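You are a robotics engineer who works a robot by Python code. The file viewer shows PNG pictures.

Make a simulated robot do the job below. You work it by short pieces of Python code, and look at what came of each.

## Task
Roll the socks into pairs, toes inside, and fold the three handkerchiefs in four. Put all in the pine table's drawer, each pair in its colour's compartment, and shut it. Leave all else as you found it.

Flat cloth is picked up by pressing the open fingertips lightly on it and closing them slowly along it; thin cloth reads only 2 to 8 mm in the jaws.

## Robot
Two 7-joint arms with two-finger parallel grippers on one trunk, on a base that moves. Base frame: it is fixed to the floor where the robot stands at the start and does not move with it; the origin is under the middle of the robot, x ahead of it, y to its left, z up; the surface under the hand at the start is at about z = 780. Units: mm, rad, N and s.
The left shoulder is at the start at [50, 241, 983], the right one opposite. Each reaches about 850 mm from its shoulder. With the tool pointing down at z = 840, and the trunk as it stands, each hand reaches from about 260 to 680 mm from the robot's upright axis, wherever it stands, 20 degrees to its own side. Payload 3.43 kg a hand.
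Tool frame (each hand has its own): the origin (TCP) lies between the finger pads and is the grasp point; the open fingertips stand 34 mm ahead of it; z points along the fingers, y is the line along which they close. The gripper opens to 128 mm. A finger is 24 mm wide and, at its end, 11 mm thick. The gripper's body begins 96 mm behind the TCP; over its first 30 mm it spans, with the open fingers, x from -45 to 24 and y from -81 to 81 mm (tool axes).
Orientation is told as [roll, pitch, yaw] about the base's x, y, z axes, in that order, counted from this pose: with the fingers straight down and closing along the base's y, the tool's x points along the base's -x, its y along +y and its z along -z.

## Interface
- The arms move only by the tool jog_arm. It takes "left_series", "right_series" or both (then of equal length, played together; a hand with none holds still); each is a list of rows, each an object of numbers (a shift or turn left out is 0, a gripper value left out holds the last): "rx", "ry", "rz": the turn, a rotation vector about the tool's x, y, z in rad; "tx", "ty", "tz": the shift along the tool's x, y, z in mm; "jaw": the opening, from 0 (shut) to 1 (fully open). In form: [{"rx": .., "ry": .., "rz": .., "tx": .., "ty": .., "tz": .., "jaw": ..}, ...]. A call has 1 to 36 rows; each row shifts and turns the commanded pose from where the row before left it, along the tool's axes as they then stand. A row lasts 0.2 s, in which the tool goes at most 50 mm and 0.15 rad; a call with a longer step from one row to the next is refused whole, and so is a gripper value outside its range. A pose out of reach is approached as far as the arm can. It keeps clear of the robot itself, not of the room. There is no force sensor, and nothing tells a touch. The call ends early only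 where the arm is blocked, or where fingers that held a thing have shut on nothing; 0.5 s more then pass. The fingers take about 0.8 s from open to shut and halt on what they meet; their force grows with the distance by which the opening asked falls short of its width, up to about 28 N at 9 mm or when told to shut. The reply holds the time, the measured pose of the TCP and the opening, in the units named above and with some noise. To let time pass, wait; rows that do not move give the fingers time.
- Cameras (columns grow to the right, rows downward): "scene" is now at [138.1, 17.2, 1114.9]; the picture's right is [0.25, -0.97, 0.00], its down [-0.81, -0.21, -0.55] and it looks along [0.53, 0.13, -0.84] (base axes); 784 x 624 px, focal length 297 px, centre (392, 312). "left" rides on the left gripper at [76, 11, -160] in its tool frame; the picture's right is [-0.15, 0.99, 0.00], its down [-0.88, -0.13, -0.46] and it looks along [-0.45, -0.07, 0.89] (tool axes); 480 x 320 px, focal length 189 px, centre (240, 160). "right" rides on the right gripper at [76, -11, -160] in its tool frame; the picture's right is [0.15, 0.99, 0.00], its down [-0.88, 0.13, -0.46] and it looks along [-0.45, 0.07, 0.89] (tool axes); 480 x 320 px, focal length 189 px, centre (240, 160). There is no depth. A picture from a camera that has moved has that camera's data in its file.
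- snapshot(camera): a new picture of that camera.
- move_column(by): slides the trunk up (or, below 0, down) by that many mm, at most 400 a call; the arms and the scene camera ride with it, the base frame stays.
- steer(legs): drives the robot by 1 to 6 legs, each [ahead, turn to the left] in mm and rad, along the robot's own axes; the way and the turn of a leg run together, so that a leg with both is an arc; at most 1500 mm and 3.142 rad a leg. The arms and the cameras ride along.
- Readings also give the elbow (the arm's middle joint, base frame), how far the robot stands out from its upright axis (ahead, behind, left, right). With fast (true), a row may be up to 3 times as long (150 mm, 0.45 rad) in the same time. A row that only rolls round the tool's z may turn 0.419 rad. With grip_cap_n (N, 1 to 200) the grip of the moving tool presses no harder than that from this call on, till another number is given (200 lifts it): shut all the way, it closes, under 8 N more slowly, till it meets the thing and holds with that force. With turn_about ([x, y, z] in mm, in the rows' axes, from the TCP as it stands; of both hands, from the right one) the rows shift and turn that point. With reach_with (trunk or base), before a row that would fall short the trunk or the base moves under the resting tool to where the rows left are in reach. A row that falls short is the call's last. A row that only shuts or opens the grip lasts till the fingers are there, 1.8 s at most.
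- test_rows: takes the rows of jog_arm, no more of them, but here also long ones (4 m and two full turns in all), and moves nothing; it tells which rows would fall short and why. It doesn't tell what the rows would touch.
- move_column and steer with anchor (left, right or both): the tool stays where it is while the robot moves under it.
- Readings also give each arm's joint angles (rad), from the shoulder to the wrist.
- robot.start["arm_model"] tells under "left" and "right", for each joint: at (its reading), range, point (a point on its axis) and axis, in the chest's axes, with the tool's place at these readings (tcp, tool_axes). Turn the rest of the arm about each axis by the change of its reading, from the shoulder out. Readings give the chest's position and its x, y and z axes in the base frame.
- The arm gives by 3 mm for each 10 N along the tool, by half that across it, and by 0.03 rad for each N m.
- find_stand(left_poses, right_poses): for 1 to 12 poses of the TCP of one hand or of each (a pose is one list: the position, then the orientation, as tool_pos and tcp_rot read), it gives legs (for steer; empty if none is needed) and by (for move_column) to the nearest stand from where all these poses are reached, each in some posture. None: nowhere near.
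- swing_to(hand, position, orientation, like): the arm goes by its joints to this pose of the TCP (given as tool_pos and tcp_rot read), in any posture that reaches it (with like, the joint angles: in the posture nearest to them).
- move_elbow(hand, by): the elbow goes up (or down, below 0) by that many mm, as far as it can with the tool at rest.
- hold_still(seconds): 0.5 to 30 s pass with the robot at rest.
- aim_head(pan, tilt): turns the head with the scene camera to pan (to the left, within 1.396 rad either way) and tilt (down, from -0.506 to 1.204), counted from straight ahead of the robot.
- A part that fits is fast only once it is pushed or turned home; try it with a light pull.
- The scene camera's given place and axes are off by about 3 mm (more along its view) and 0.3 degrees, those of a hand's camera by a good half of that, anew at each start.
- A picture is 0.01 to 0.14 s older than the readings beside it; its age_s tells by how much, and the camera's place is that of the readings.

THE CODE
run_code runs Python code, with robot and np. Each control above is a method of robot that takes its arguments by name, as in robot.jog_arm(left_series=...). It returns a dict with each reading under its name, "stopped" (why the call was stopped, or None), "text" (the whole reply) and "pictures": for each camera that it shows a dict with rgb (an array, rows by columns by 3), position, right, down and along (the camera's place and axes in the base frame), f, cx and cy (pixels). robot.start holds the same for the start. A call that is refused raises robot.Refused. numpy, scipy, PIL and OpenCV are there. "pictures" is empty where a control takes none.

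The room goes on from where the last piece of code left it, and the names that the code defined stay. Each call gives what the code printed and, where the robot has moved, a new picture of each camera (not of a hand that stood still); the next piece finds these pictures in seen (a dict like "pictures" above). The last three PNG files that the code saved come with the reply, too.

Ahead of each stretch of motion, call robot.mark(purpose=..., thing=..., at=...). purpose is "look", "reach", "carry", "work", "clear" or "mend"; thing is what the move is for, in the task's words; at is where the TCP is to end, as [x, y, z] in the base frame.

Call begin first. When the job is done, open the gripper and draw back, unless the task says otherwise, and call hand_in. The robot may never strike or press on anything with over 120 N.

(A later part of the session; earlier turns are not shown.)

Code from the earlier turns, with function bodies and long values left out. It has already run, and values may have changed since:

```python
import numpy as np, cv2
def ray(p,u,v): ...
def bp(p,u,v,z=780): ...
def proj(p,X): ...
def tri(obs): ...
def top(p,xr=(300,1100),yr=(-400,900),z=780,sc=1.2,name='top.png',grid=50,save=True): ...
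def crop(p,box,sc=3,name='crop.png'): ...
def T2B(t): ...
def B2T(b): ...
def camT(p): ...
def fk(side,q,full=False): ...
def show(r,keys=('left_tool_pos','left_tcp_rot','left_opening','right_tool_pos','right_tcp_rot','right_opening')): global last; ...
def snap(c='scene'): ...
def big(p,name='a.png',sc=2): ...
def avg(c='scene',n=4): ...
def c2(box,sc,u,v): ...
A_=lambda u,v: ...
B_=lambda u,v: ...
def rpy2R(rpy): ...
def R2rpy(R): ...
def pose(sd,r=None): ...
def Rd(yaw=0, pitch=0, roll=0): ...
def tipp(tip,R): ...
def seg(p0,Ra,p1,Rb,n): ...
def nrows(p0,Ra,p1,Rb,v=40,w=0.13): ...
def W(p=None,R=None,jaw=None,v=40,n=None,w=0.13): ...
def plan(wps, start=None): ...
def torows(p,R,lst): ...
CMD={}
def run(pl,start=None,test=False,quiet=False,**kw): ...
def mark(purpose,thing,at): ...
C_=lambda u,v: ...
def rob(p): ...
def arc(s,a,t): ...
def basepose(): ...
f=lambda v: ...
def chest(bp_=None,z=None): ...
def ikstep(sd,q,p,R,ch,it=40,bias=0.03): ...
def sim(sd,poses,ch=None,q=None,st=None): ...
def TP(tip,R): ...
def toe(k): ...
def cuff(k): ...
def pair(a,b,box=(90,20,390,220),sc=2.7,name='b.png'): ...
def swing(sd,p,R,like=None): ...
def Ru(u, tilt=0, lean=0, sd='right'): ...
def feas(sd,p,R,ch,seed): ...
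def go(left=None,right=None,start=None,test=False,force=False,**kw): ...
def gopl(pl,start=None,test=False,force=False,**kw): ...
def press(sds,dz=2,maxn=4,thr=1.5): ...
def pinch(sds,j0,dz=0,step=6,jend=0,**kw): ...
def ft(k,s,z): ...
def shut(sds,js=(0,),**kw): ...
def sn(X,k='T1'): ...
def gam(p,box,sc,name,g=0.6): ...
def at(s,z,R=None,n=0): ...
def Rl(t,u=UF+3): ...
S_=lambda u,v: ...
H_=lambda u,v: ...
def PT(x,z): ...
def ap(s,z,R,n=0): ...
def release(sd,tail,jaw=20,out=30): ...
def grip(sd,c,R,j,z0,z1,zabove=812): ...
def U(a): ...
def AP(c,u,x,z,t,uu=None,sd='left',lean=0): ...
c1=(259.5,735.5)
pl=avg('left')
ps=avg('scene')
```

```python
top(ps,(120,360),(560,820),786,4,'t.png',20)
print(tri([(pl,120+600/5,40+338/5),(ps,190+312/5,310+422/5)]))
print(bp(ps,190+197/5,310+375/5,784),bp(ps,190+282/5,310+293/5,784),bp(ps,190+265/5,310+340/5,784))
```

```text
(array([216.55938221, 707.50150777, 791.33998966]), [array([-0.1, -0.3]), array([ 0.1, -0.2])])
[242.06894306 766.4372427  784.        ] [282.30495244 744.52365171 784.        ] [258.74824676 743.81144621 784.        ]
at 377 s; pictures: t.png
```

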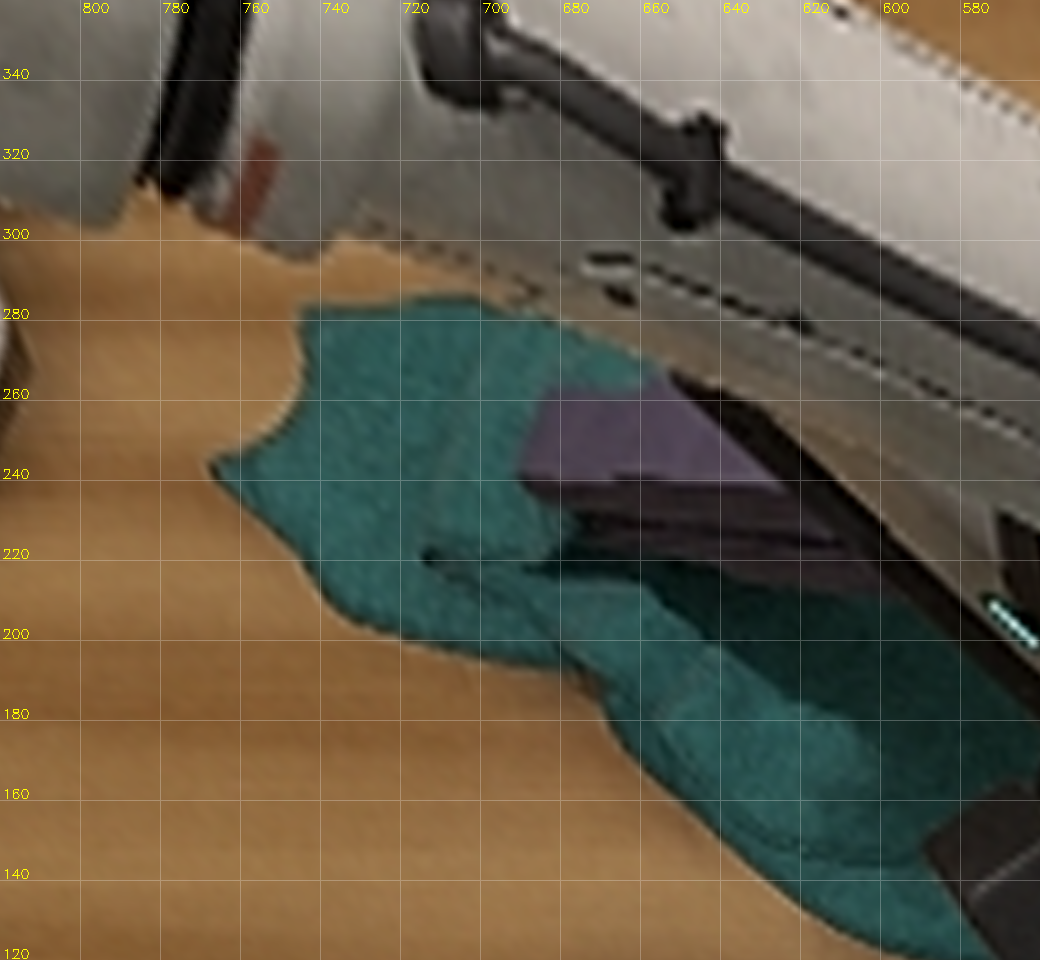

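```python
mark('work','teal socks',(214,622,815))
r=go(left=[W(*AP(c1,-112,92,798,-62),v=14)],start=dict(CMD))
mark('reach','teal socks',(258,735,870))
Rn=Ru(-108,3,0,'left')
r=release('left',[W(*AP(c1,-112,100,850,-40),jaw=30,v=30),W(tipp(np.array([256,728,830.]),Rn),Rn,jaw=40,v=35)])
pl=avg('left'); ps=avg('scene')
top(pl,(130,350),(580,820),785,4,'t.png',20); gam(ps,(190,310,430,460),5,'s.png',0.7); gam(pl,(100,60,300,200),5,'c.png',0.8)
```

```text
2 rows: every row is in reach
left err [0.6 1.1 1.7] 0.004
t 378.2 stopped: None
  left T [214.4 623.4 815.7] rot [1.084, -0.004, -0.64] open 3.6 q [ 1.42 -0.   -2.3   1.48  1.11 -1.88  1.3 ] elb [ 122.  653. 1128.]
  right T [289.7 190.4 929.8] rot [0.004, -0.007, -1.831] open 40.5 q [ 1.61  0.72 -1.7   1.5  -1.54  1.47 -0.79] elb [  62.   -2. 1196.]
  base T [-237.3  428.6] hd -0.002 chest [-233.   428.6 1188.3]
15 rows: every row is in reach
left err [1.  0.8 1.3] 0.004
t 381.7 stopped: None
  left T [257.6 730.5 865.3] rot [-0.054, 0.002, -0.573] open 40.0 q [ 1.59  0.92 -1.88  1.58  1.64 -1.26  0.33] elb [  23.  903. 1187.]
  right T [289.7 190.3 929.8] rot [0.004, -0.007, -1.831] open 40.5 q [ 1.61  0.72 -1.7   1.5  -1.54  1.47 -0.79] elb [  61.   -3. 1196.]
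  base T [-237.3  428.6] hd -0.002 chest [-233.   428.6 1189.6]
at 382 s; pictures: scene, left, t.png, s.png, c.png
```

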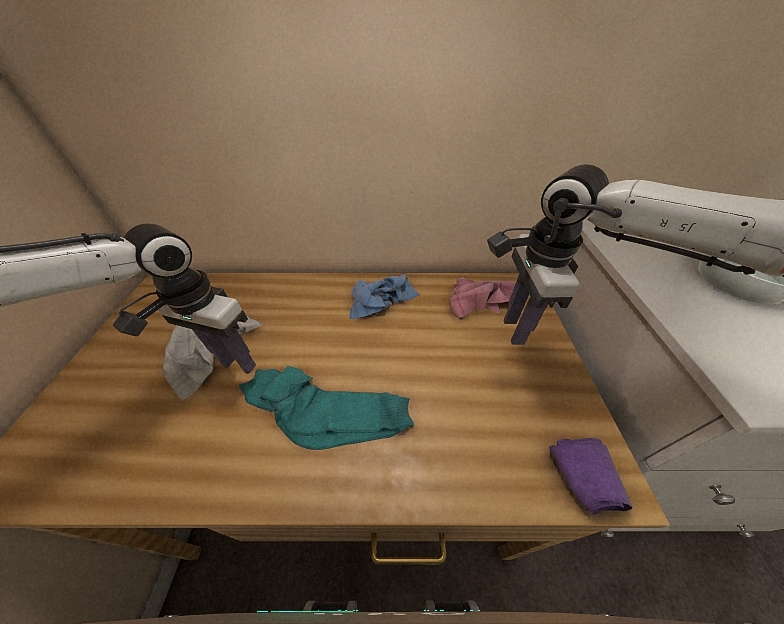

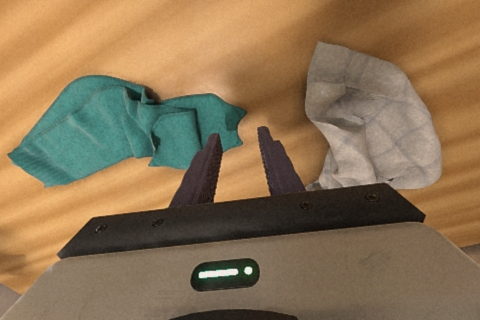

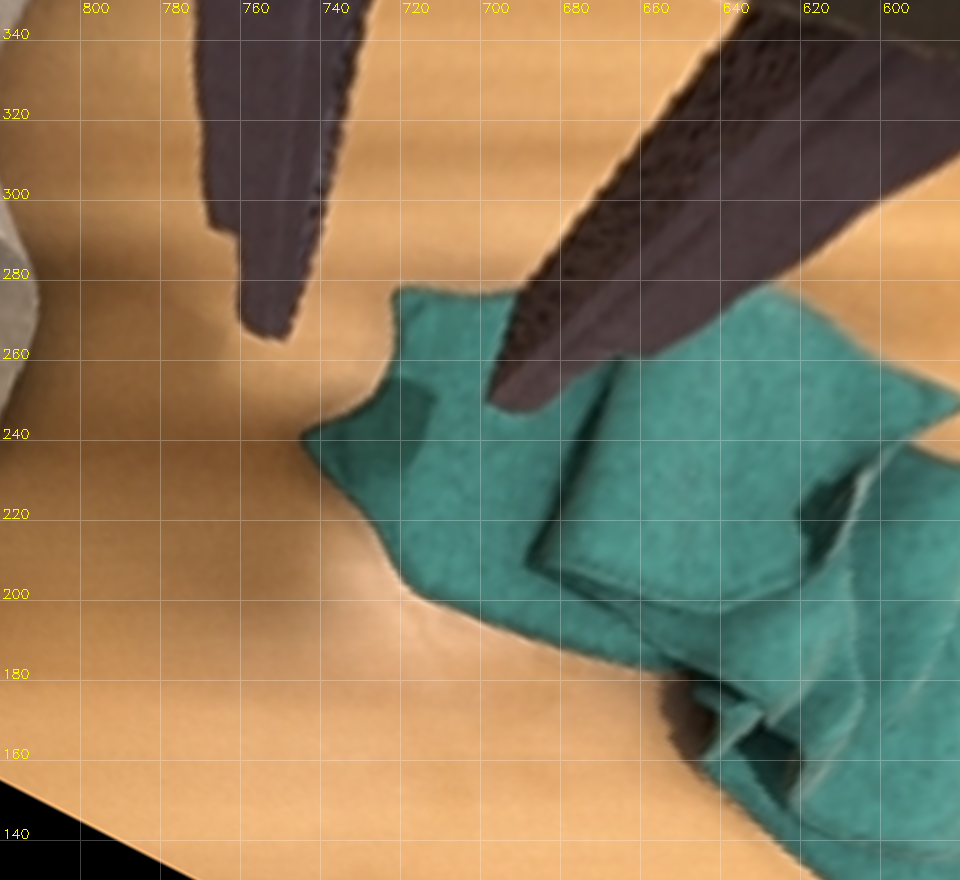

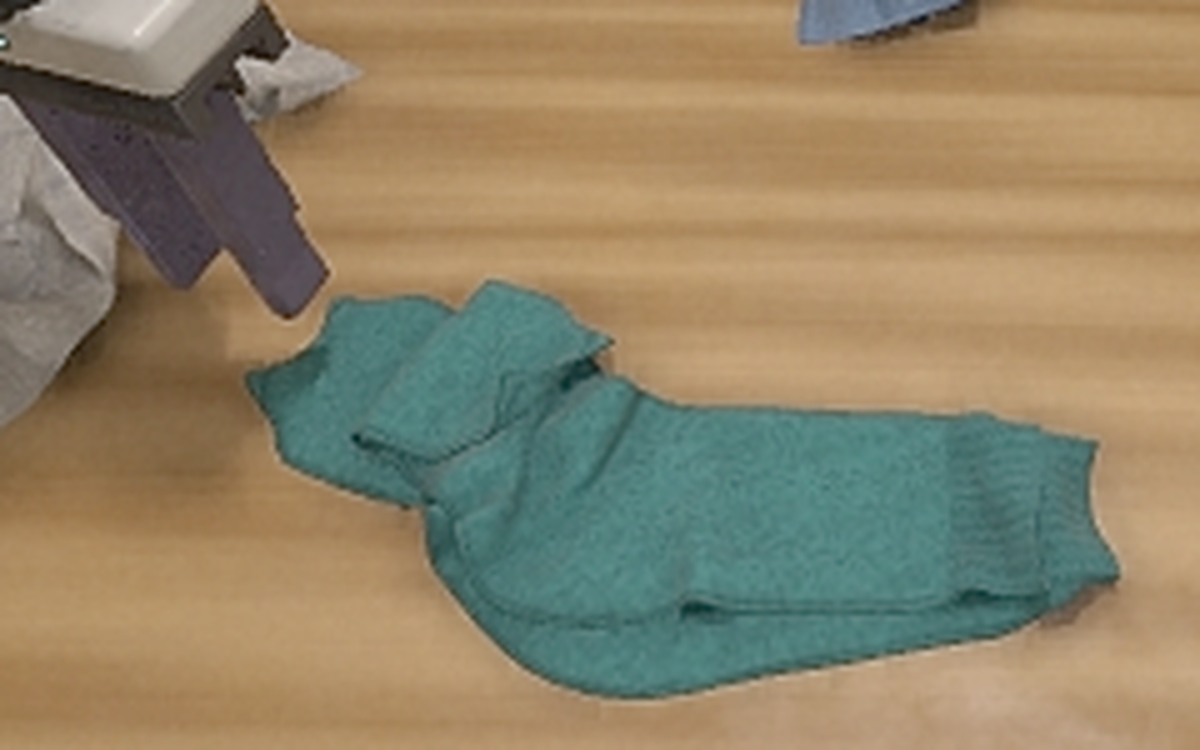

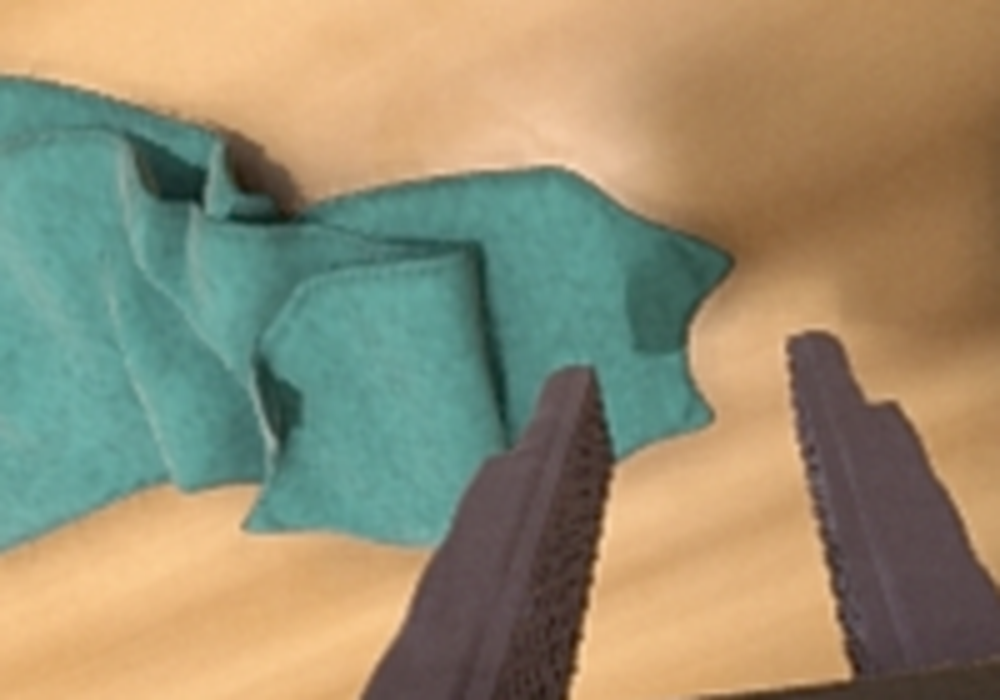

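```python
R=Ru(-114,3,0,'left'); c2=(249.3,714.8)
mark('reach','teal socks',(249,715,814))
r=grip('left',c2,R,42,780.6,779.5,808)
if r['left_opening']>1:
    mark('work','teal socks',(258,735,835))
    r=go(left=[W(*AP(c2,-114,-14,786,2),v=10),W(*AP(c2,-114,-26,792,0),v=10)],start=dict(CMD))
pl=avg('left'); ps=avg('scene')
gam(ps,(190,310,430,460),5,'s.png',0.7); gam(pl,(100,60,300,200),5,'c.png',0.8)
```

```text
9 rows: every row is in reach
left err [0.7 0.8 2.6] 0.006
t 389.1 stopped: None
  left T [250.7 717.2 816.1] rot [-0.049, 0.005, -0.677] open 3.9 q [ 1.52  0.86 -1.93  1.55  1.59 -1.16  0.27] elb [  35.  891. 1170.]
  right T [289.6 190.4 929.9] rot [0.004, -0.007, -1.831] open 40.5 q [ 1.61  0.72 -1.7   1.5  -1.54  1.47 -0.79] elb [  62.   -2. 1196.]
  base T [-237.3  428.6] hd -0.002 chest [-233.3  428.5 1188.9]
4 rows: every row is in reach
left err [0.5 1.3 2.3] 0.004
t 390.2 stopped: None
  left T [260.4 739.8 828.3] rot [-0.002, 0.0, -0.679] open 3.9 q [ 1.54  0.88 -1.93  1.54  1.56 -1.19  0.24] elb [  30.  896. 1176.]
  right T [289.7 190.4 929.9] rot [0.004, -0.007, -1.831] open 40.5 q [ 1.61  0.72 -1.7   1.5  -1.54  1.47 -0.79] elb [  62.   -2. 1196.]
  base T [-237.3  428.6] hd -0.002 chest [-233.   428.6 1188.9]
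at 390 s; pictures: scene, left, s.png, c.png
```

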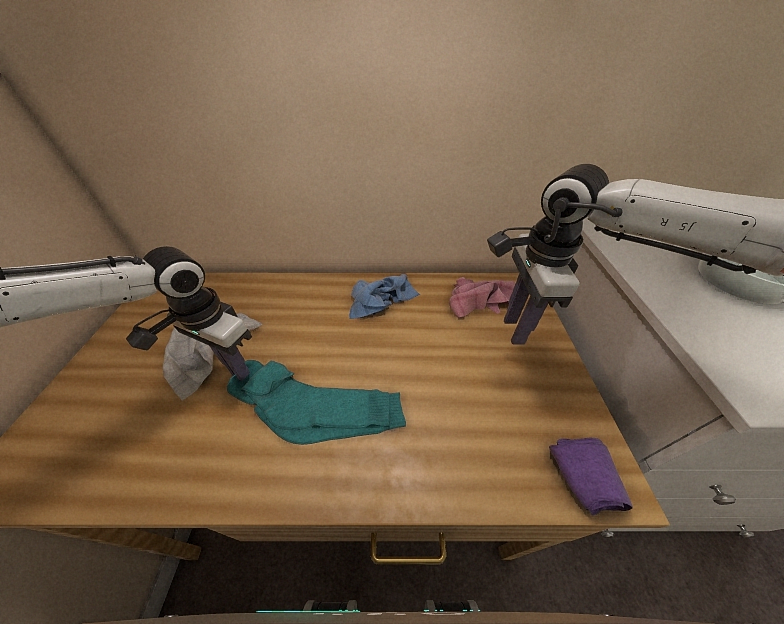

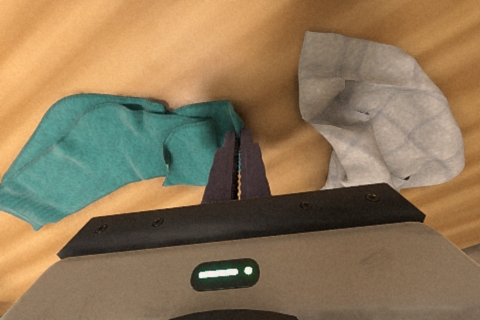

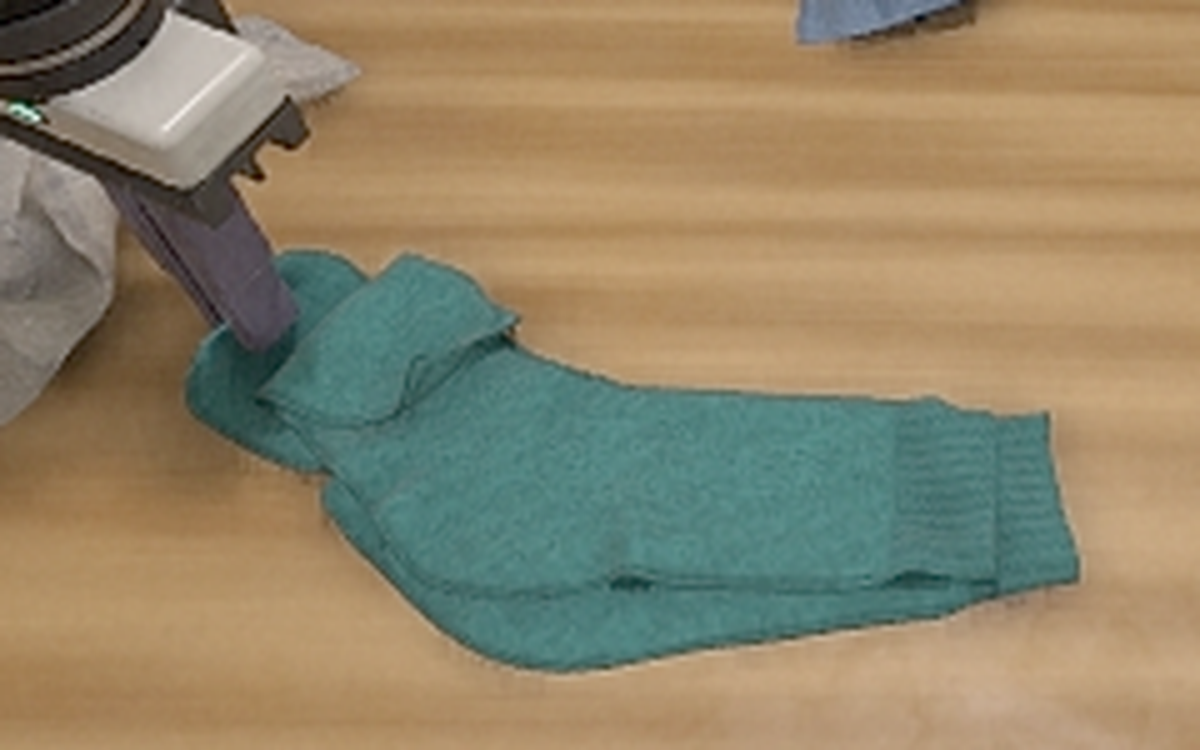

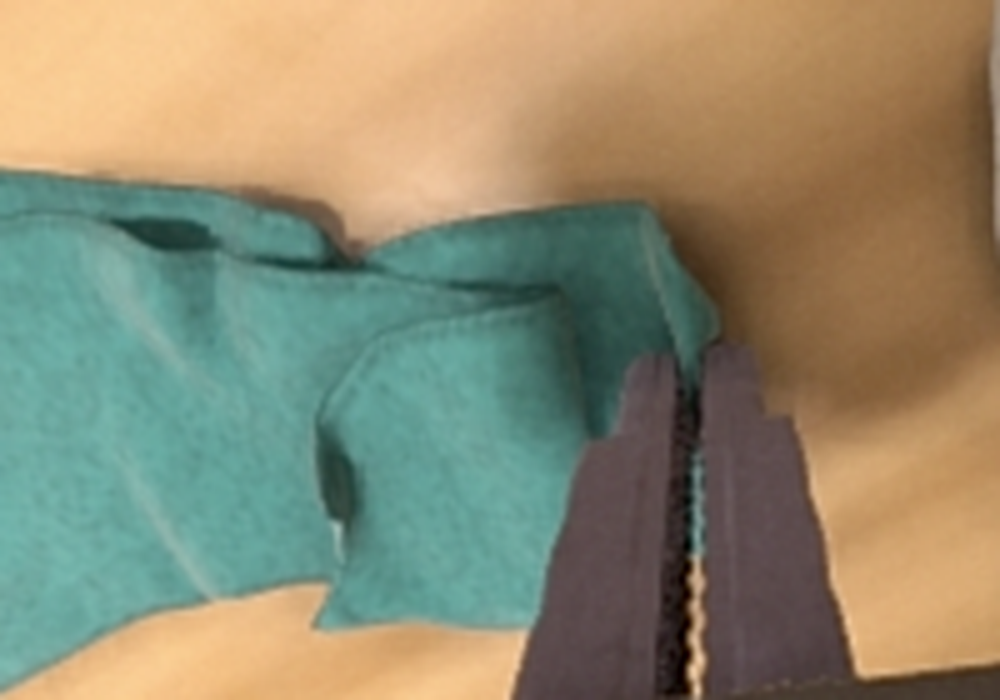

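```python
mark('work','teal socks',(222,655,826))
r=go(left=[W(*AP(c2,-114,-20,809,-13),v=14),W(*AP(c2,-114,-1,818,-35),v=14),W(*AP(c2,-114,21,816,-54),v=14),W(*AP(c2,-114,36,809,-62),v=12)],start=dict(CMD))
pl=avg('left'); ps=avg('scene')
gam(ps,(190,310,430,460),5,'s.png',0.7); gam(pl,(140,60,300,180),6,'c.png',0.7)
```

```text
10 rows: every row is in reach
left err [0.6 1.4 1.2] 0.004
t 392.9 stopped: None
  left T [223.1 655.9 826.2] rot [1.086, 0.0, -0.675] open 3.7 q [ 1.42  0.13 -2.26  1.59  0.99 -1.9   1.25] elb [ 123.  693. 1131.]
  right T [289.7 190.7 930. ] rot [0.004, -0.007, -1.831] open 40.5 q [ 1.61  0.72 -1.7   1.5  -1.54  1.47 -0.79] elb [  62.   -2. 1196.]
  base T [-237.3  428.6] hd -0.002 chest [-233.1  428.8 1188.9]
at 393 s; pictures: scene, left, s.png, c.png
```

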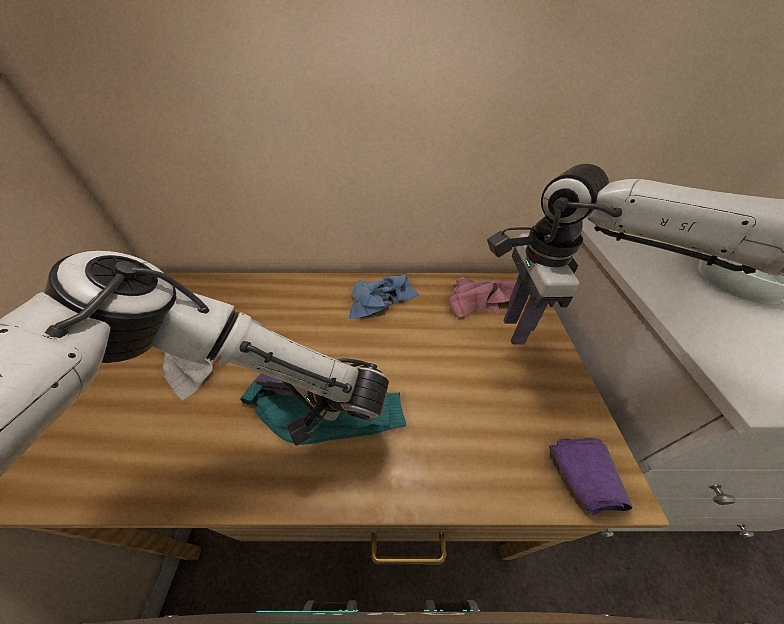

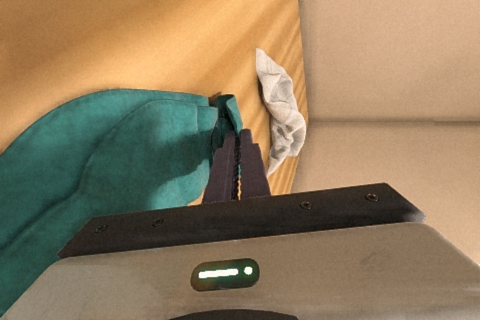

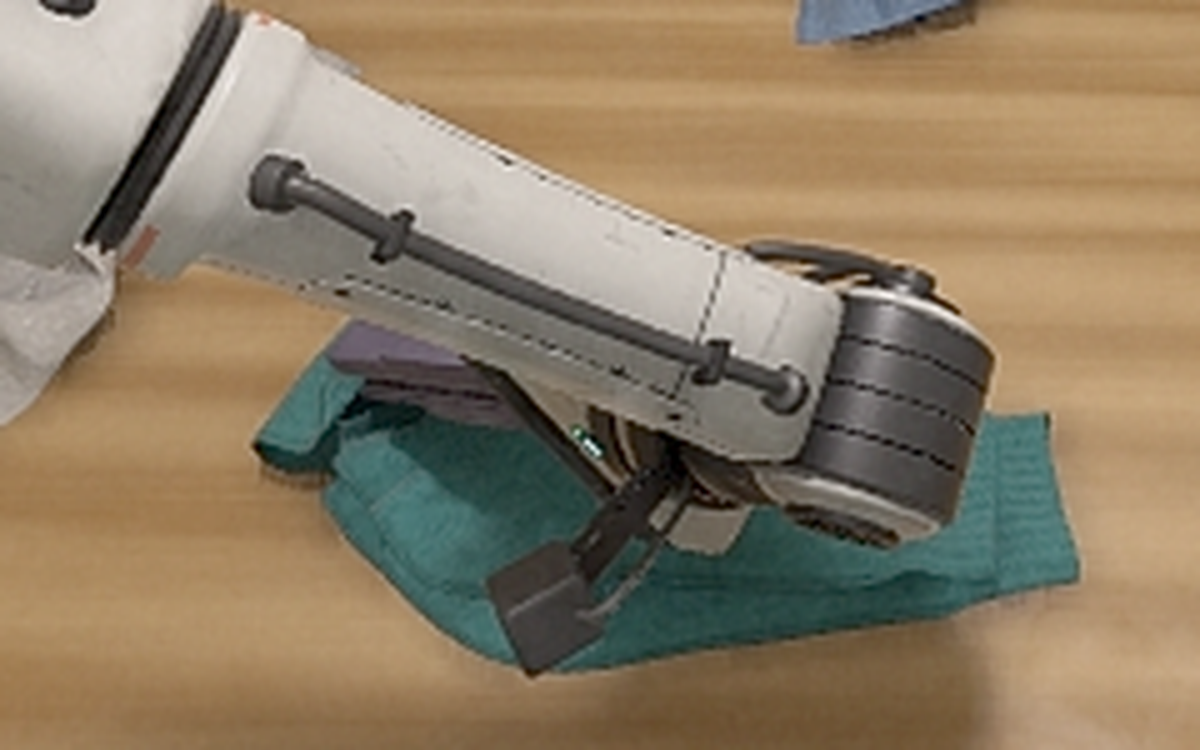

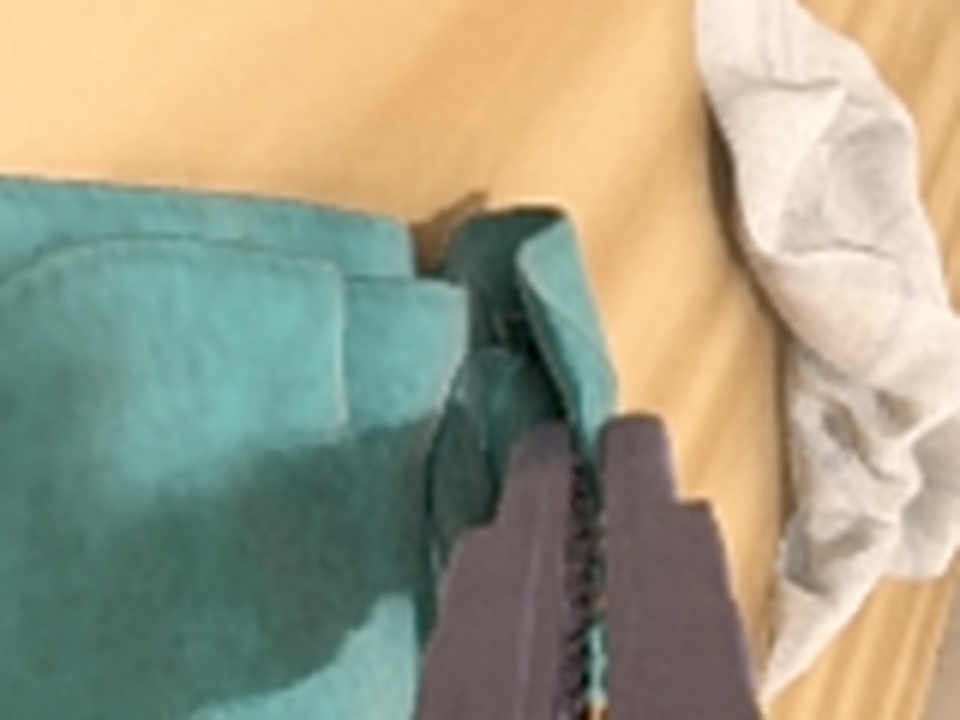

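```python
mark('work','teal socks',(213,635,824))
r=go(left=[W(*AP(c2,-114,58,807,-64),v=9)],start=dict(CMD))
pl=avg('left'); ps=avg('scene')
gam(ps,(210,340,350,450),8,'s.png',0.7); gam(pl,(160,70,280,170),9,'c.png',0.6)
```

```text
3 rows: every row is in reach
left err [0.4 0.8 1.5] 0.002
t 393.9 stopped: None
  left T [213.6 634.7 823.4] rot [1.119, 0.0, -0.675] open 3.7 q [ 1.38  0.06 -2.25  1.54  1.   -1.96  1.27] elb [ 121.  672. 1119.]
  right T [289.8 190.4 929.8] rot [0.004, -0.007, -1.831] open 40.5 q [ 1.61  0.72 -1.7   1.5  -1.54  1.47 -0.79] elb [  62.   -2. 1196.]
  base T [-237.3  428.6] hd -0.002 chest [-233.   428.7 1188.9]
at 394 s; pictures: scene, left, s.png, c.png
```

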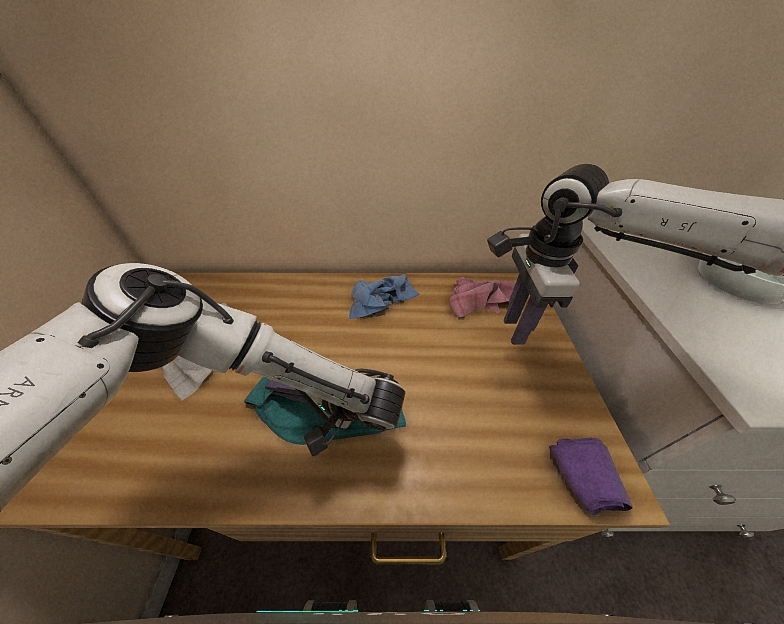

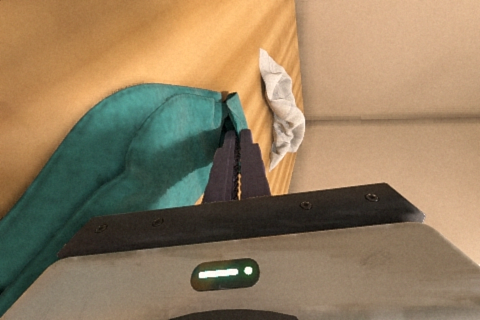

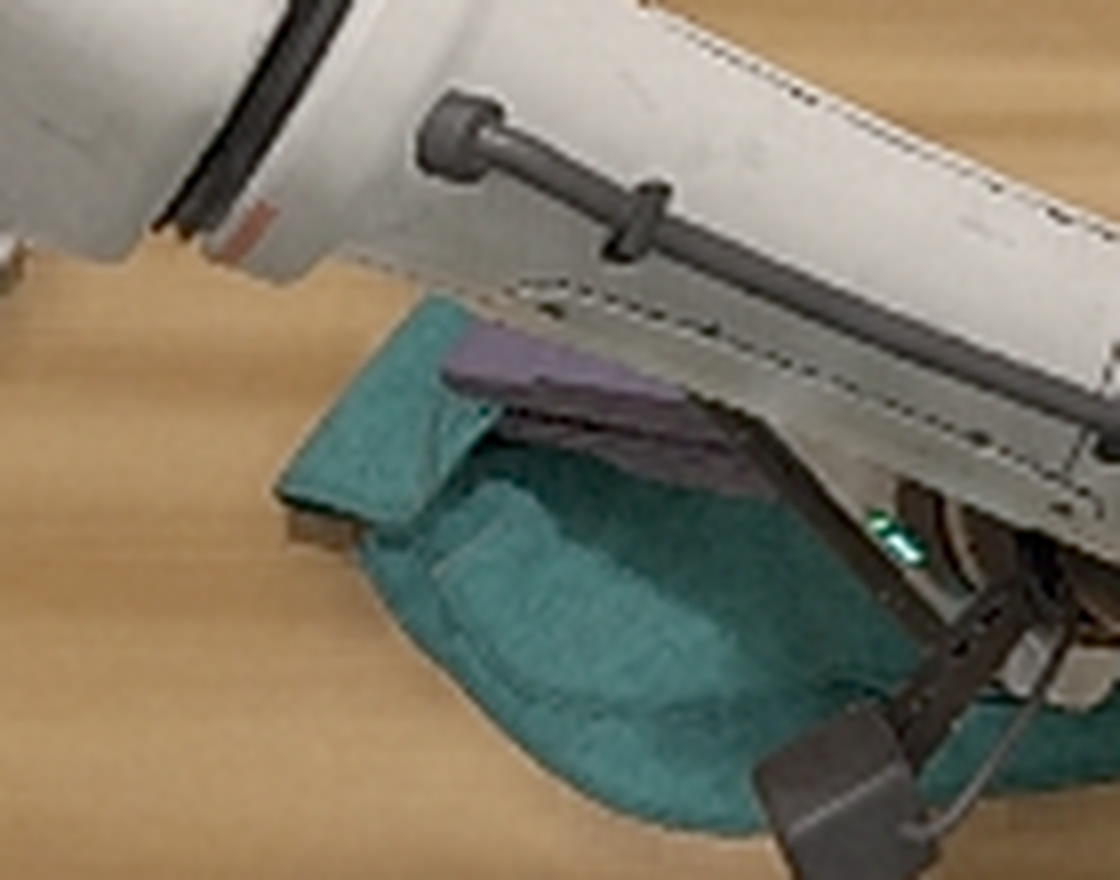

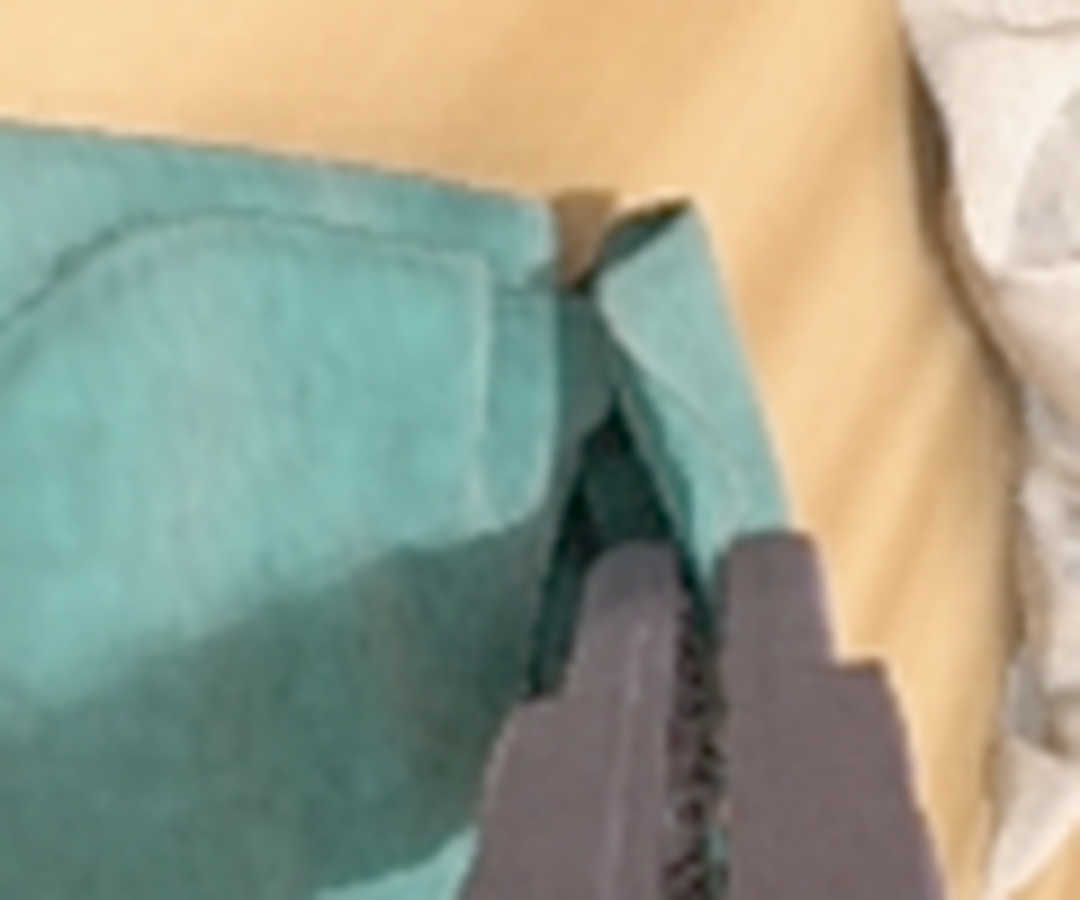

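```python
mark('work','teal socks',(219,648,822))
r=go(left=[W(*AP(c2,-114,42,806,-64),v=9)],start=dict(CMD))
mark('clear','teal socks',(250,705,865))
Rn=Ru(-112,8,0,'left')
p0,R0=CMD['left']; ax=R0[:,2]
r=go(left=[W(p0+[0,0,1.5],R0,jaw=16,n=1),W(p0+[0,0,3],R0,jaw=16,n=2),W(p0-ax*14+[0,0,3],R0,n=2),W(p0-ax*34+[0,0,4],R0,n=2),
           W(*AP(c2,-114,62,850,-40),jaw=30,v=30),W(tipp(np.array([245,700,835.]),Rn),Rn,jaw=40,v=35)],start=dict(CMD))
pl=avg('left'); ps=avg('scene')
top(pl,(130,350),(580,820),787,4,'t.png',20); gam(ps,(190,310,430,460),5,'s.png',0.7); gam(pl,(100,60,300,200),5,'c.png',0.8)
```

```text
2 rows: every row is in reach
left err [0.9 1.3 1.5] 0.002
t 394.8 stopped: None
  left T [220.6 649.8 822.4] rot [1.119, 0.0, -0.675] open 3.7 q [ 1.4   0.1  -2.26  1.55  0.98 -1.93  1.25] elb [ 121.  683. 1122.]
  right T [289.7 190.4 929.8] rot [0.004, -0.007, -1.831] open 40.5 q [ 1.61  0.72 -1.7   1.5  -1.54  1.47 -0.79] elb [  62.   -2. 1196.]
  base T [-237.3  428.6] hd -0.002 chest [-233.   428.6 1188.9]
30 rows: left hand would fall short: row 11, 12, 13, 14 (row 11: joint 3, 6 at its end (1 is at the shoulder); short by 3.0 mm and 0.105 rad; another posture of the arm reaches the last pose; with reach_with the robot looks for a place from which the rows are in reach)
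Traceback (most recent call last):
  File "code146", line 6, in <module>
    r=go(left=[W(p0+[0,0,1.5],R0,jaw=16,n=1),W(p0+[0,0,3],R0,jaw=16,n=2),W(p0-ax*14+[0,0,3],R0,n=2),W(p0-ax*34+[0,0,4],R0,n=2),
  File "code30", line 5, in go
    return gopl(plan(w,start),start,test,force,**kw)
  File "code30", line 9, in gopl
    if 'short' in r['text'] and not force: raise RuntimeError('not in reach')
                                           ^^^^^^^^^^^^^^^^^^^^^^^^^^^^^^^^^^
RuntimeError: not in reach
at 395 s; pictures: scene, left
```

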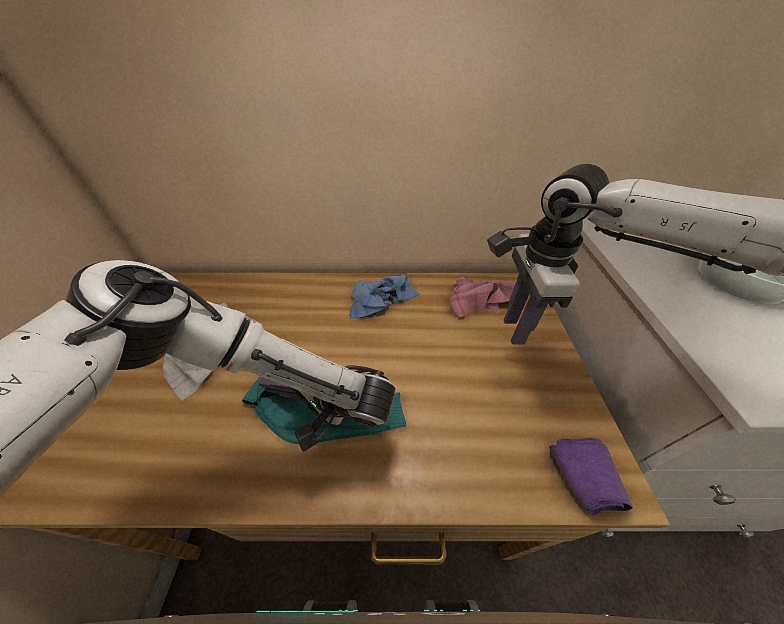

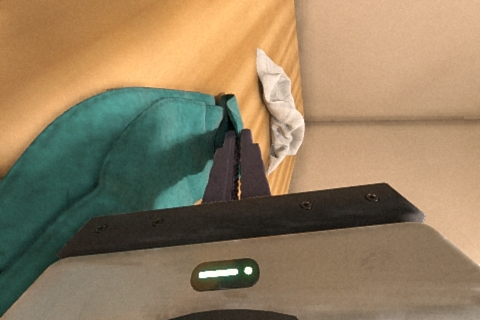

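```python
names=set()
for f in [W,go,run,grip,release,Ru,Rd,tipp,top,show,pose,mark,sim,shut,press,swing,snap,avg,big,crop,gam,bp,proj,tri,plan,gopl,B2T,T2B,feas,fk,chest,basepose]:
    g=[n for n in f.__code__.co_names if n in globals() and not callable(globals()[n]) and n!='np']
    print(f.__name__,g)
print(Rd())
```

```text
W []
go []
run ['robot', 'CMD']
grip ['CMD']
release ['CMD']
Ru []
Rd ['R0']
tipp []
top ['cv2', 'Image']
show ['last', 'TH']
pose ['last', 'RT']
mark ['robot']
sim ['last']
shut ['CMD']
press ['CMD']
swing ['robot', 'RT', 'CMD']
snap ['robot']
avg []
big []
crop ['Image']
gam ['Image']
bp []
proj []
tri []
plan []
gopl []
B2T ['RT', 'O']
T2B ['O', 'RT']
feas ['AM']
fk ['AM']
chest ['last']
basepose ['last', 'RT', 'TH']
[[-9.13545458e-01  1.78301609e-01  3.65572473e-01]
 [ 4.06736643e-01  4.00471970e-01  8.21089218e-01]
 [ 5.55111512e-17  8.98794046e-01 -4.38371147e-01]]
at 395 s; pictures: none, as the robot has not moved
```

```python
R0=np.diag([-1.,1,-1])
print(np.abs(Ru(-114,-64,0,'left')-CMD['left'][1]).max(), np.abs(Ru(0,0)-CMD['right'][1]).max())
assert np.abs(Ru(-114,-64,0,'left')-CMD['left'][1]).max()<1e-6
def rel2(sd,tail,jaw=16,out=34,up=3):
    pp,RR=CMD[sd]; ax=RR[:,2]
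    ws=[W(pp+[0,0,up/2],RR,jaw=jaw,n=1),W(pp+[0,0,up],RR,jaw=jaw,n=1),W(pp-ax*3+[0,0,up],RR,n=1),W(pp-ax*out*0.4+[0,0,up],RR,n=2),W(pp-ax*out+[0,0,up+1],RR,n=2)]+tail
    return go(**{sd:ws},start=dict(CMD))
mark('clear','teal socks',(245,700,869))
Rn=Ru(-112,8,0,'left')
r=rel2('left',[W(*AP(c2,-114,62,850,-40),jaw=30,v=30),W(tipp(np.array([245,700,835.]),Rn),Rn,jaw=40,v=35)])
pl=avg('left'); ps=avg('scene')
top(pl,(130,350),(580,820),787,4,'t.png',20); gam(ps,(190,310,430,460),5,'s.png',0.7); gam(pl,(100,60,300,200),5,'c.png',0.8)
```

```text
2.220446049250313e-16 2.220446049250313e-16
18 rows: every row is in reach
left err [0.3 1.1 1.7] 0.009
t 398.9 stopped: None
  left T [247.1 705.5 870.4] rot [-0.145, 0.004, -0.646] open 39.8 q [ 1.52  0.92 -1.78  1.59  1.68 -1.29  0.25] elb [  22.  903. 1178.]
  right T [289.7 190.2 929.8] rot [0.004, -0.007, -1.831] open 40.5 q [ 1.6   0.72 -1.7   1.5  -1.54  1.47 -0.79] elb [  62.   -2. 1197.]
  base T [-237.3  428.6] hd -0.002 chest [-233.   428.4 1191.7]
at 399 s; pictures: scene, left, t.png, s.png, c.png
```

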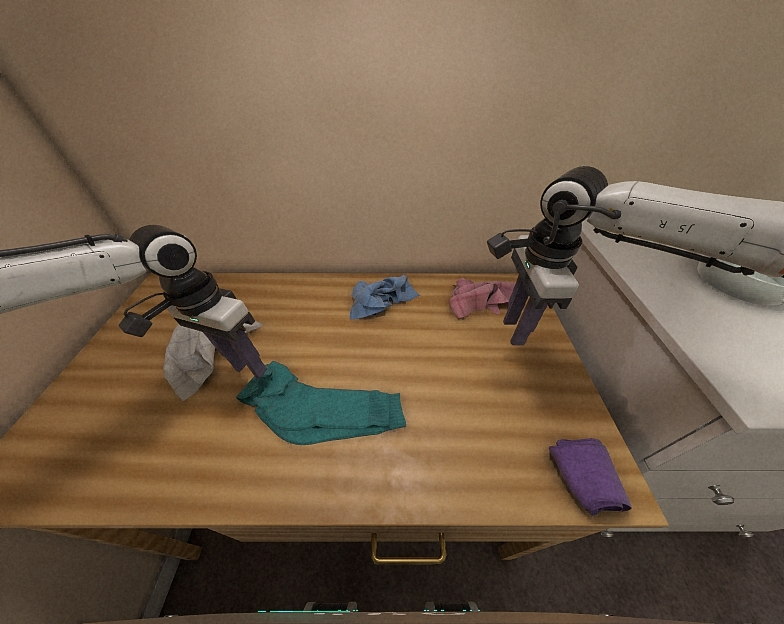

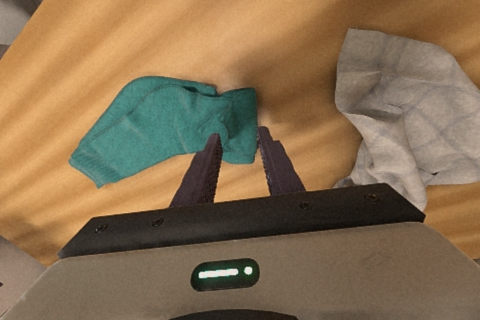

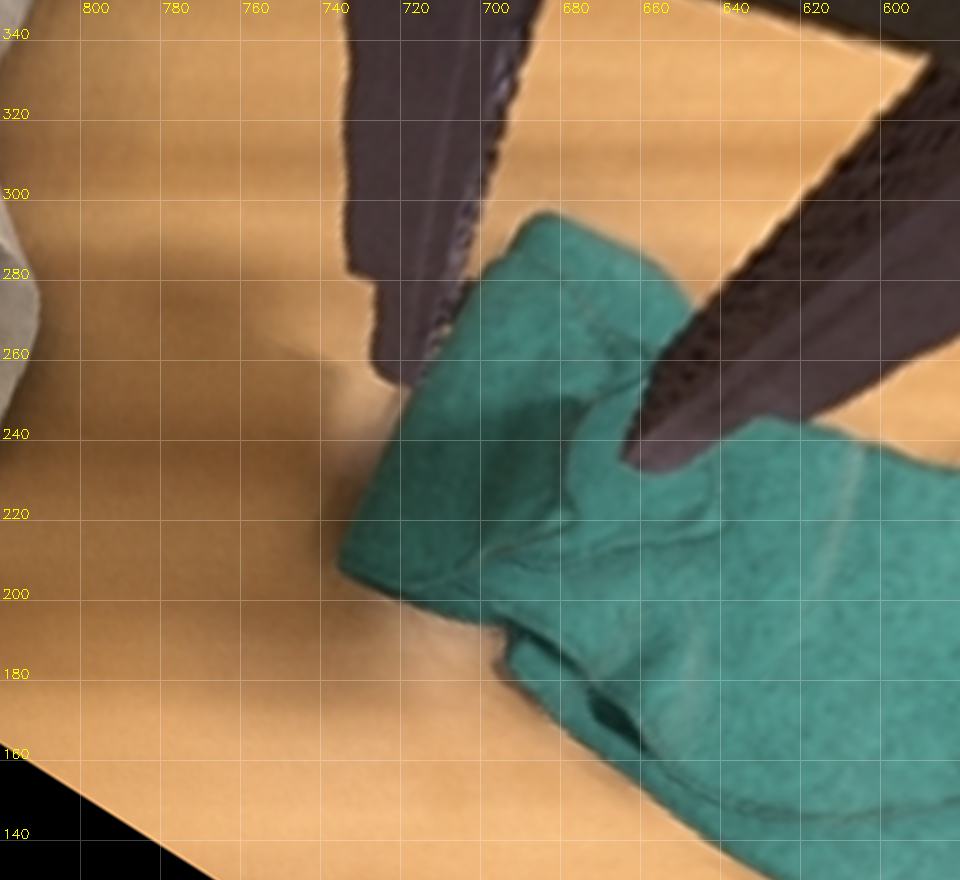

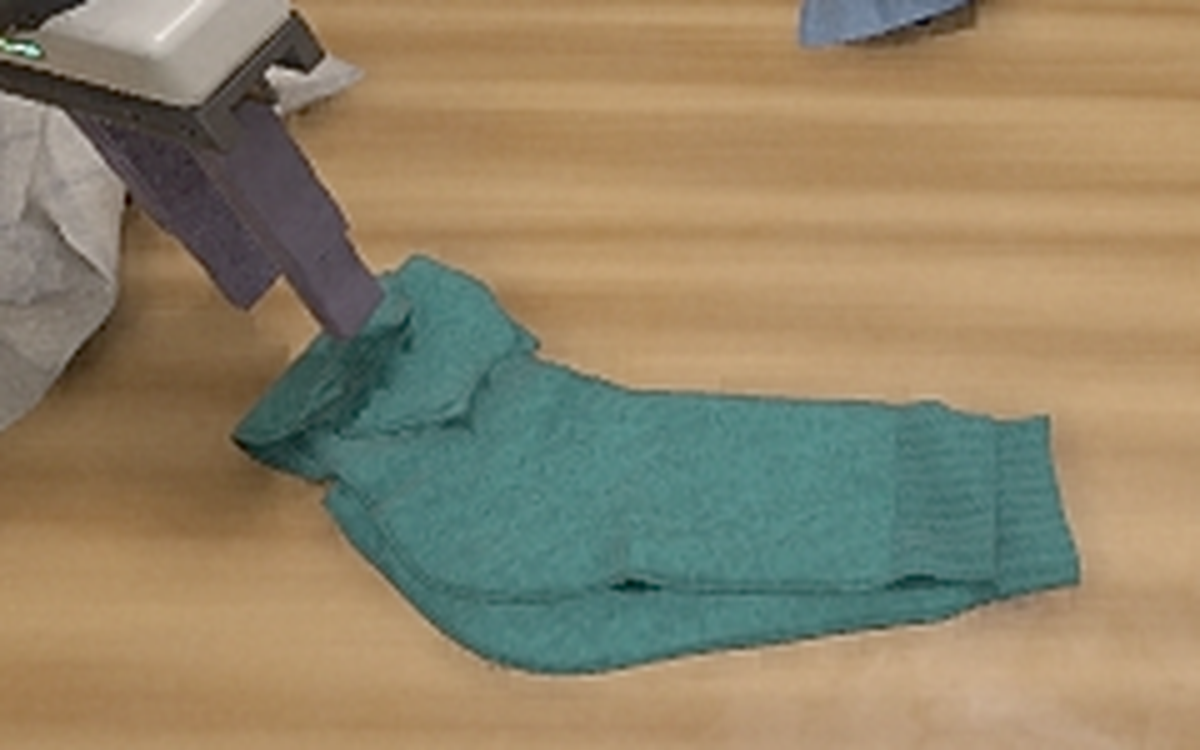

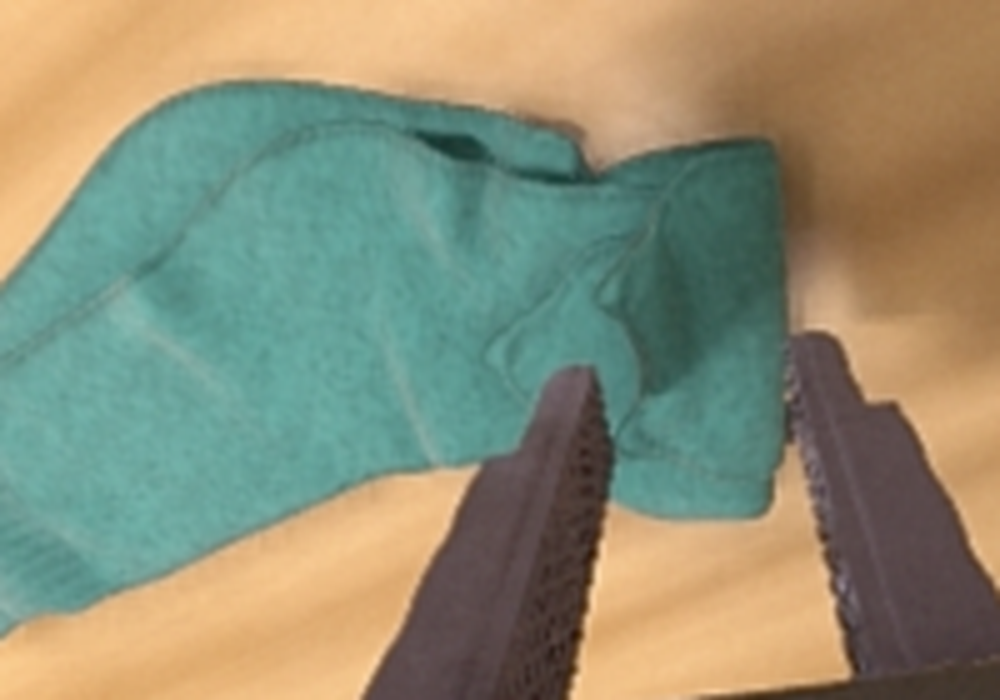

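```python
def L5(x,y): return (pl,100+x/5,60+y/5)
def S5(x,y): return (ps,190+x/5,310+y/5)
print('near fold corner',tri([L5(775,143),S5(233,438)]))
print('far fold corner',tri([L5(765,512),S5(415,256)]))
print('bottom near horn',tri([L5(597,297),S5(372,392)]))
print('top near horn',tri([L5(487,350),S5(468,422)]))
print('crease notch',tri([L5(597,178),S5(330,482)]))
gam(ps,(225,350,315,420),12,'s.png',0.6); gam(pl,(185,78,275,170),10,'c.png',0.6)
```

```text
near fold corner (array([209.53811089, 737.31202906, 793.99508151]), [array([-0. ,  0.3]), array([-0.1,  0.1])])
far fold corner (array([294.90104222, 688.02481184, 794.99051981]), [array([0.1, 0.8]), array([-0.2,  0.5])])
bottom near horn (array([220.43063954, 682.70773076, 806.15564482]), [array([0. , 2.2]), array([-0.8,  1.2])])
top near horn (array([216.85766844, 644.87179311, 793.94728223]), [array([-0. , -0.3]), array([ 0.1, -0.2])])
crease notch (array([194.37877443, 694.81424418, 788.47844971]), [array([-0. , -0.7]), array([ 0.3, -0.4])])
at 399 s; pictures: s.png, c.png
```

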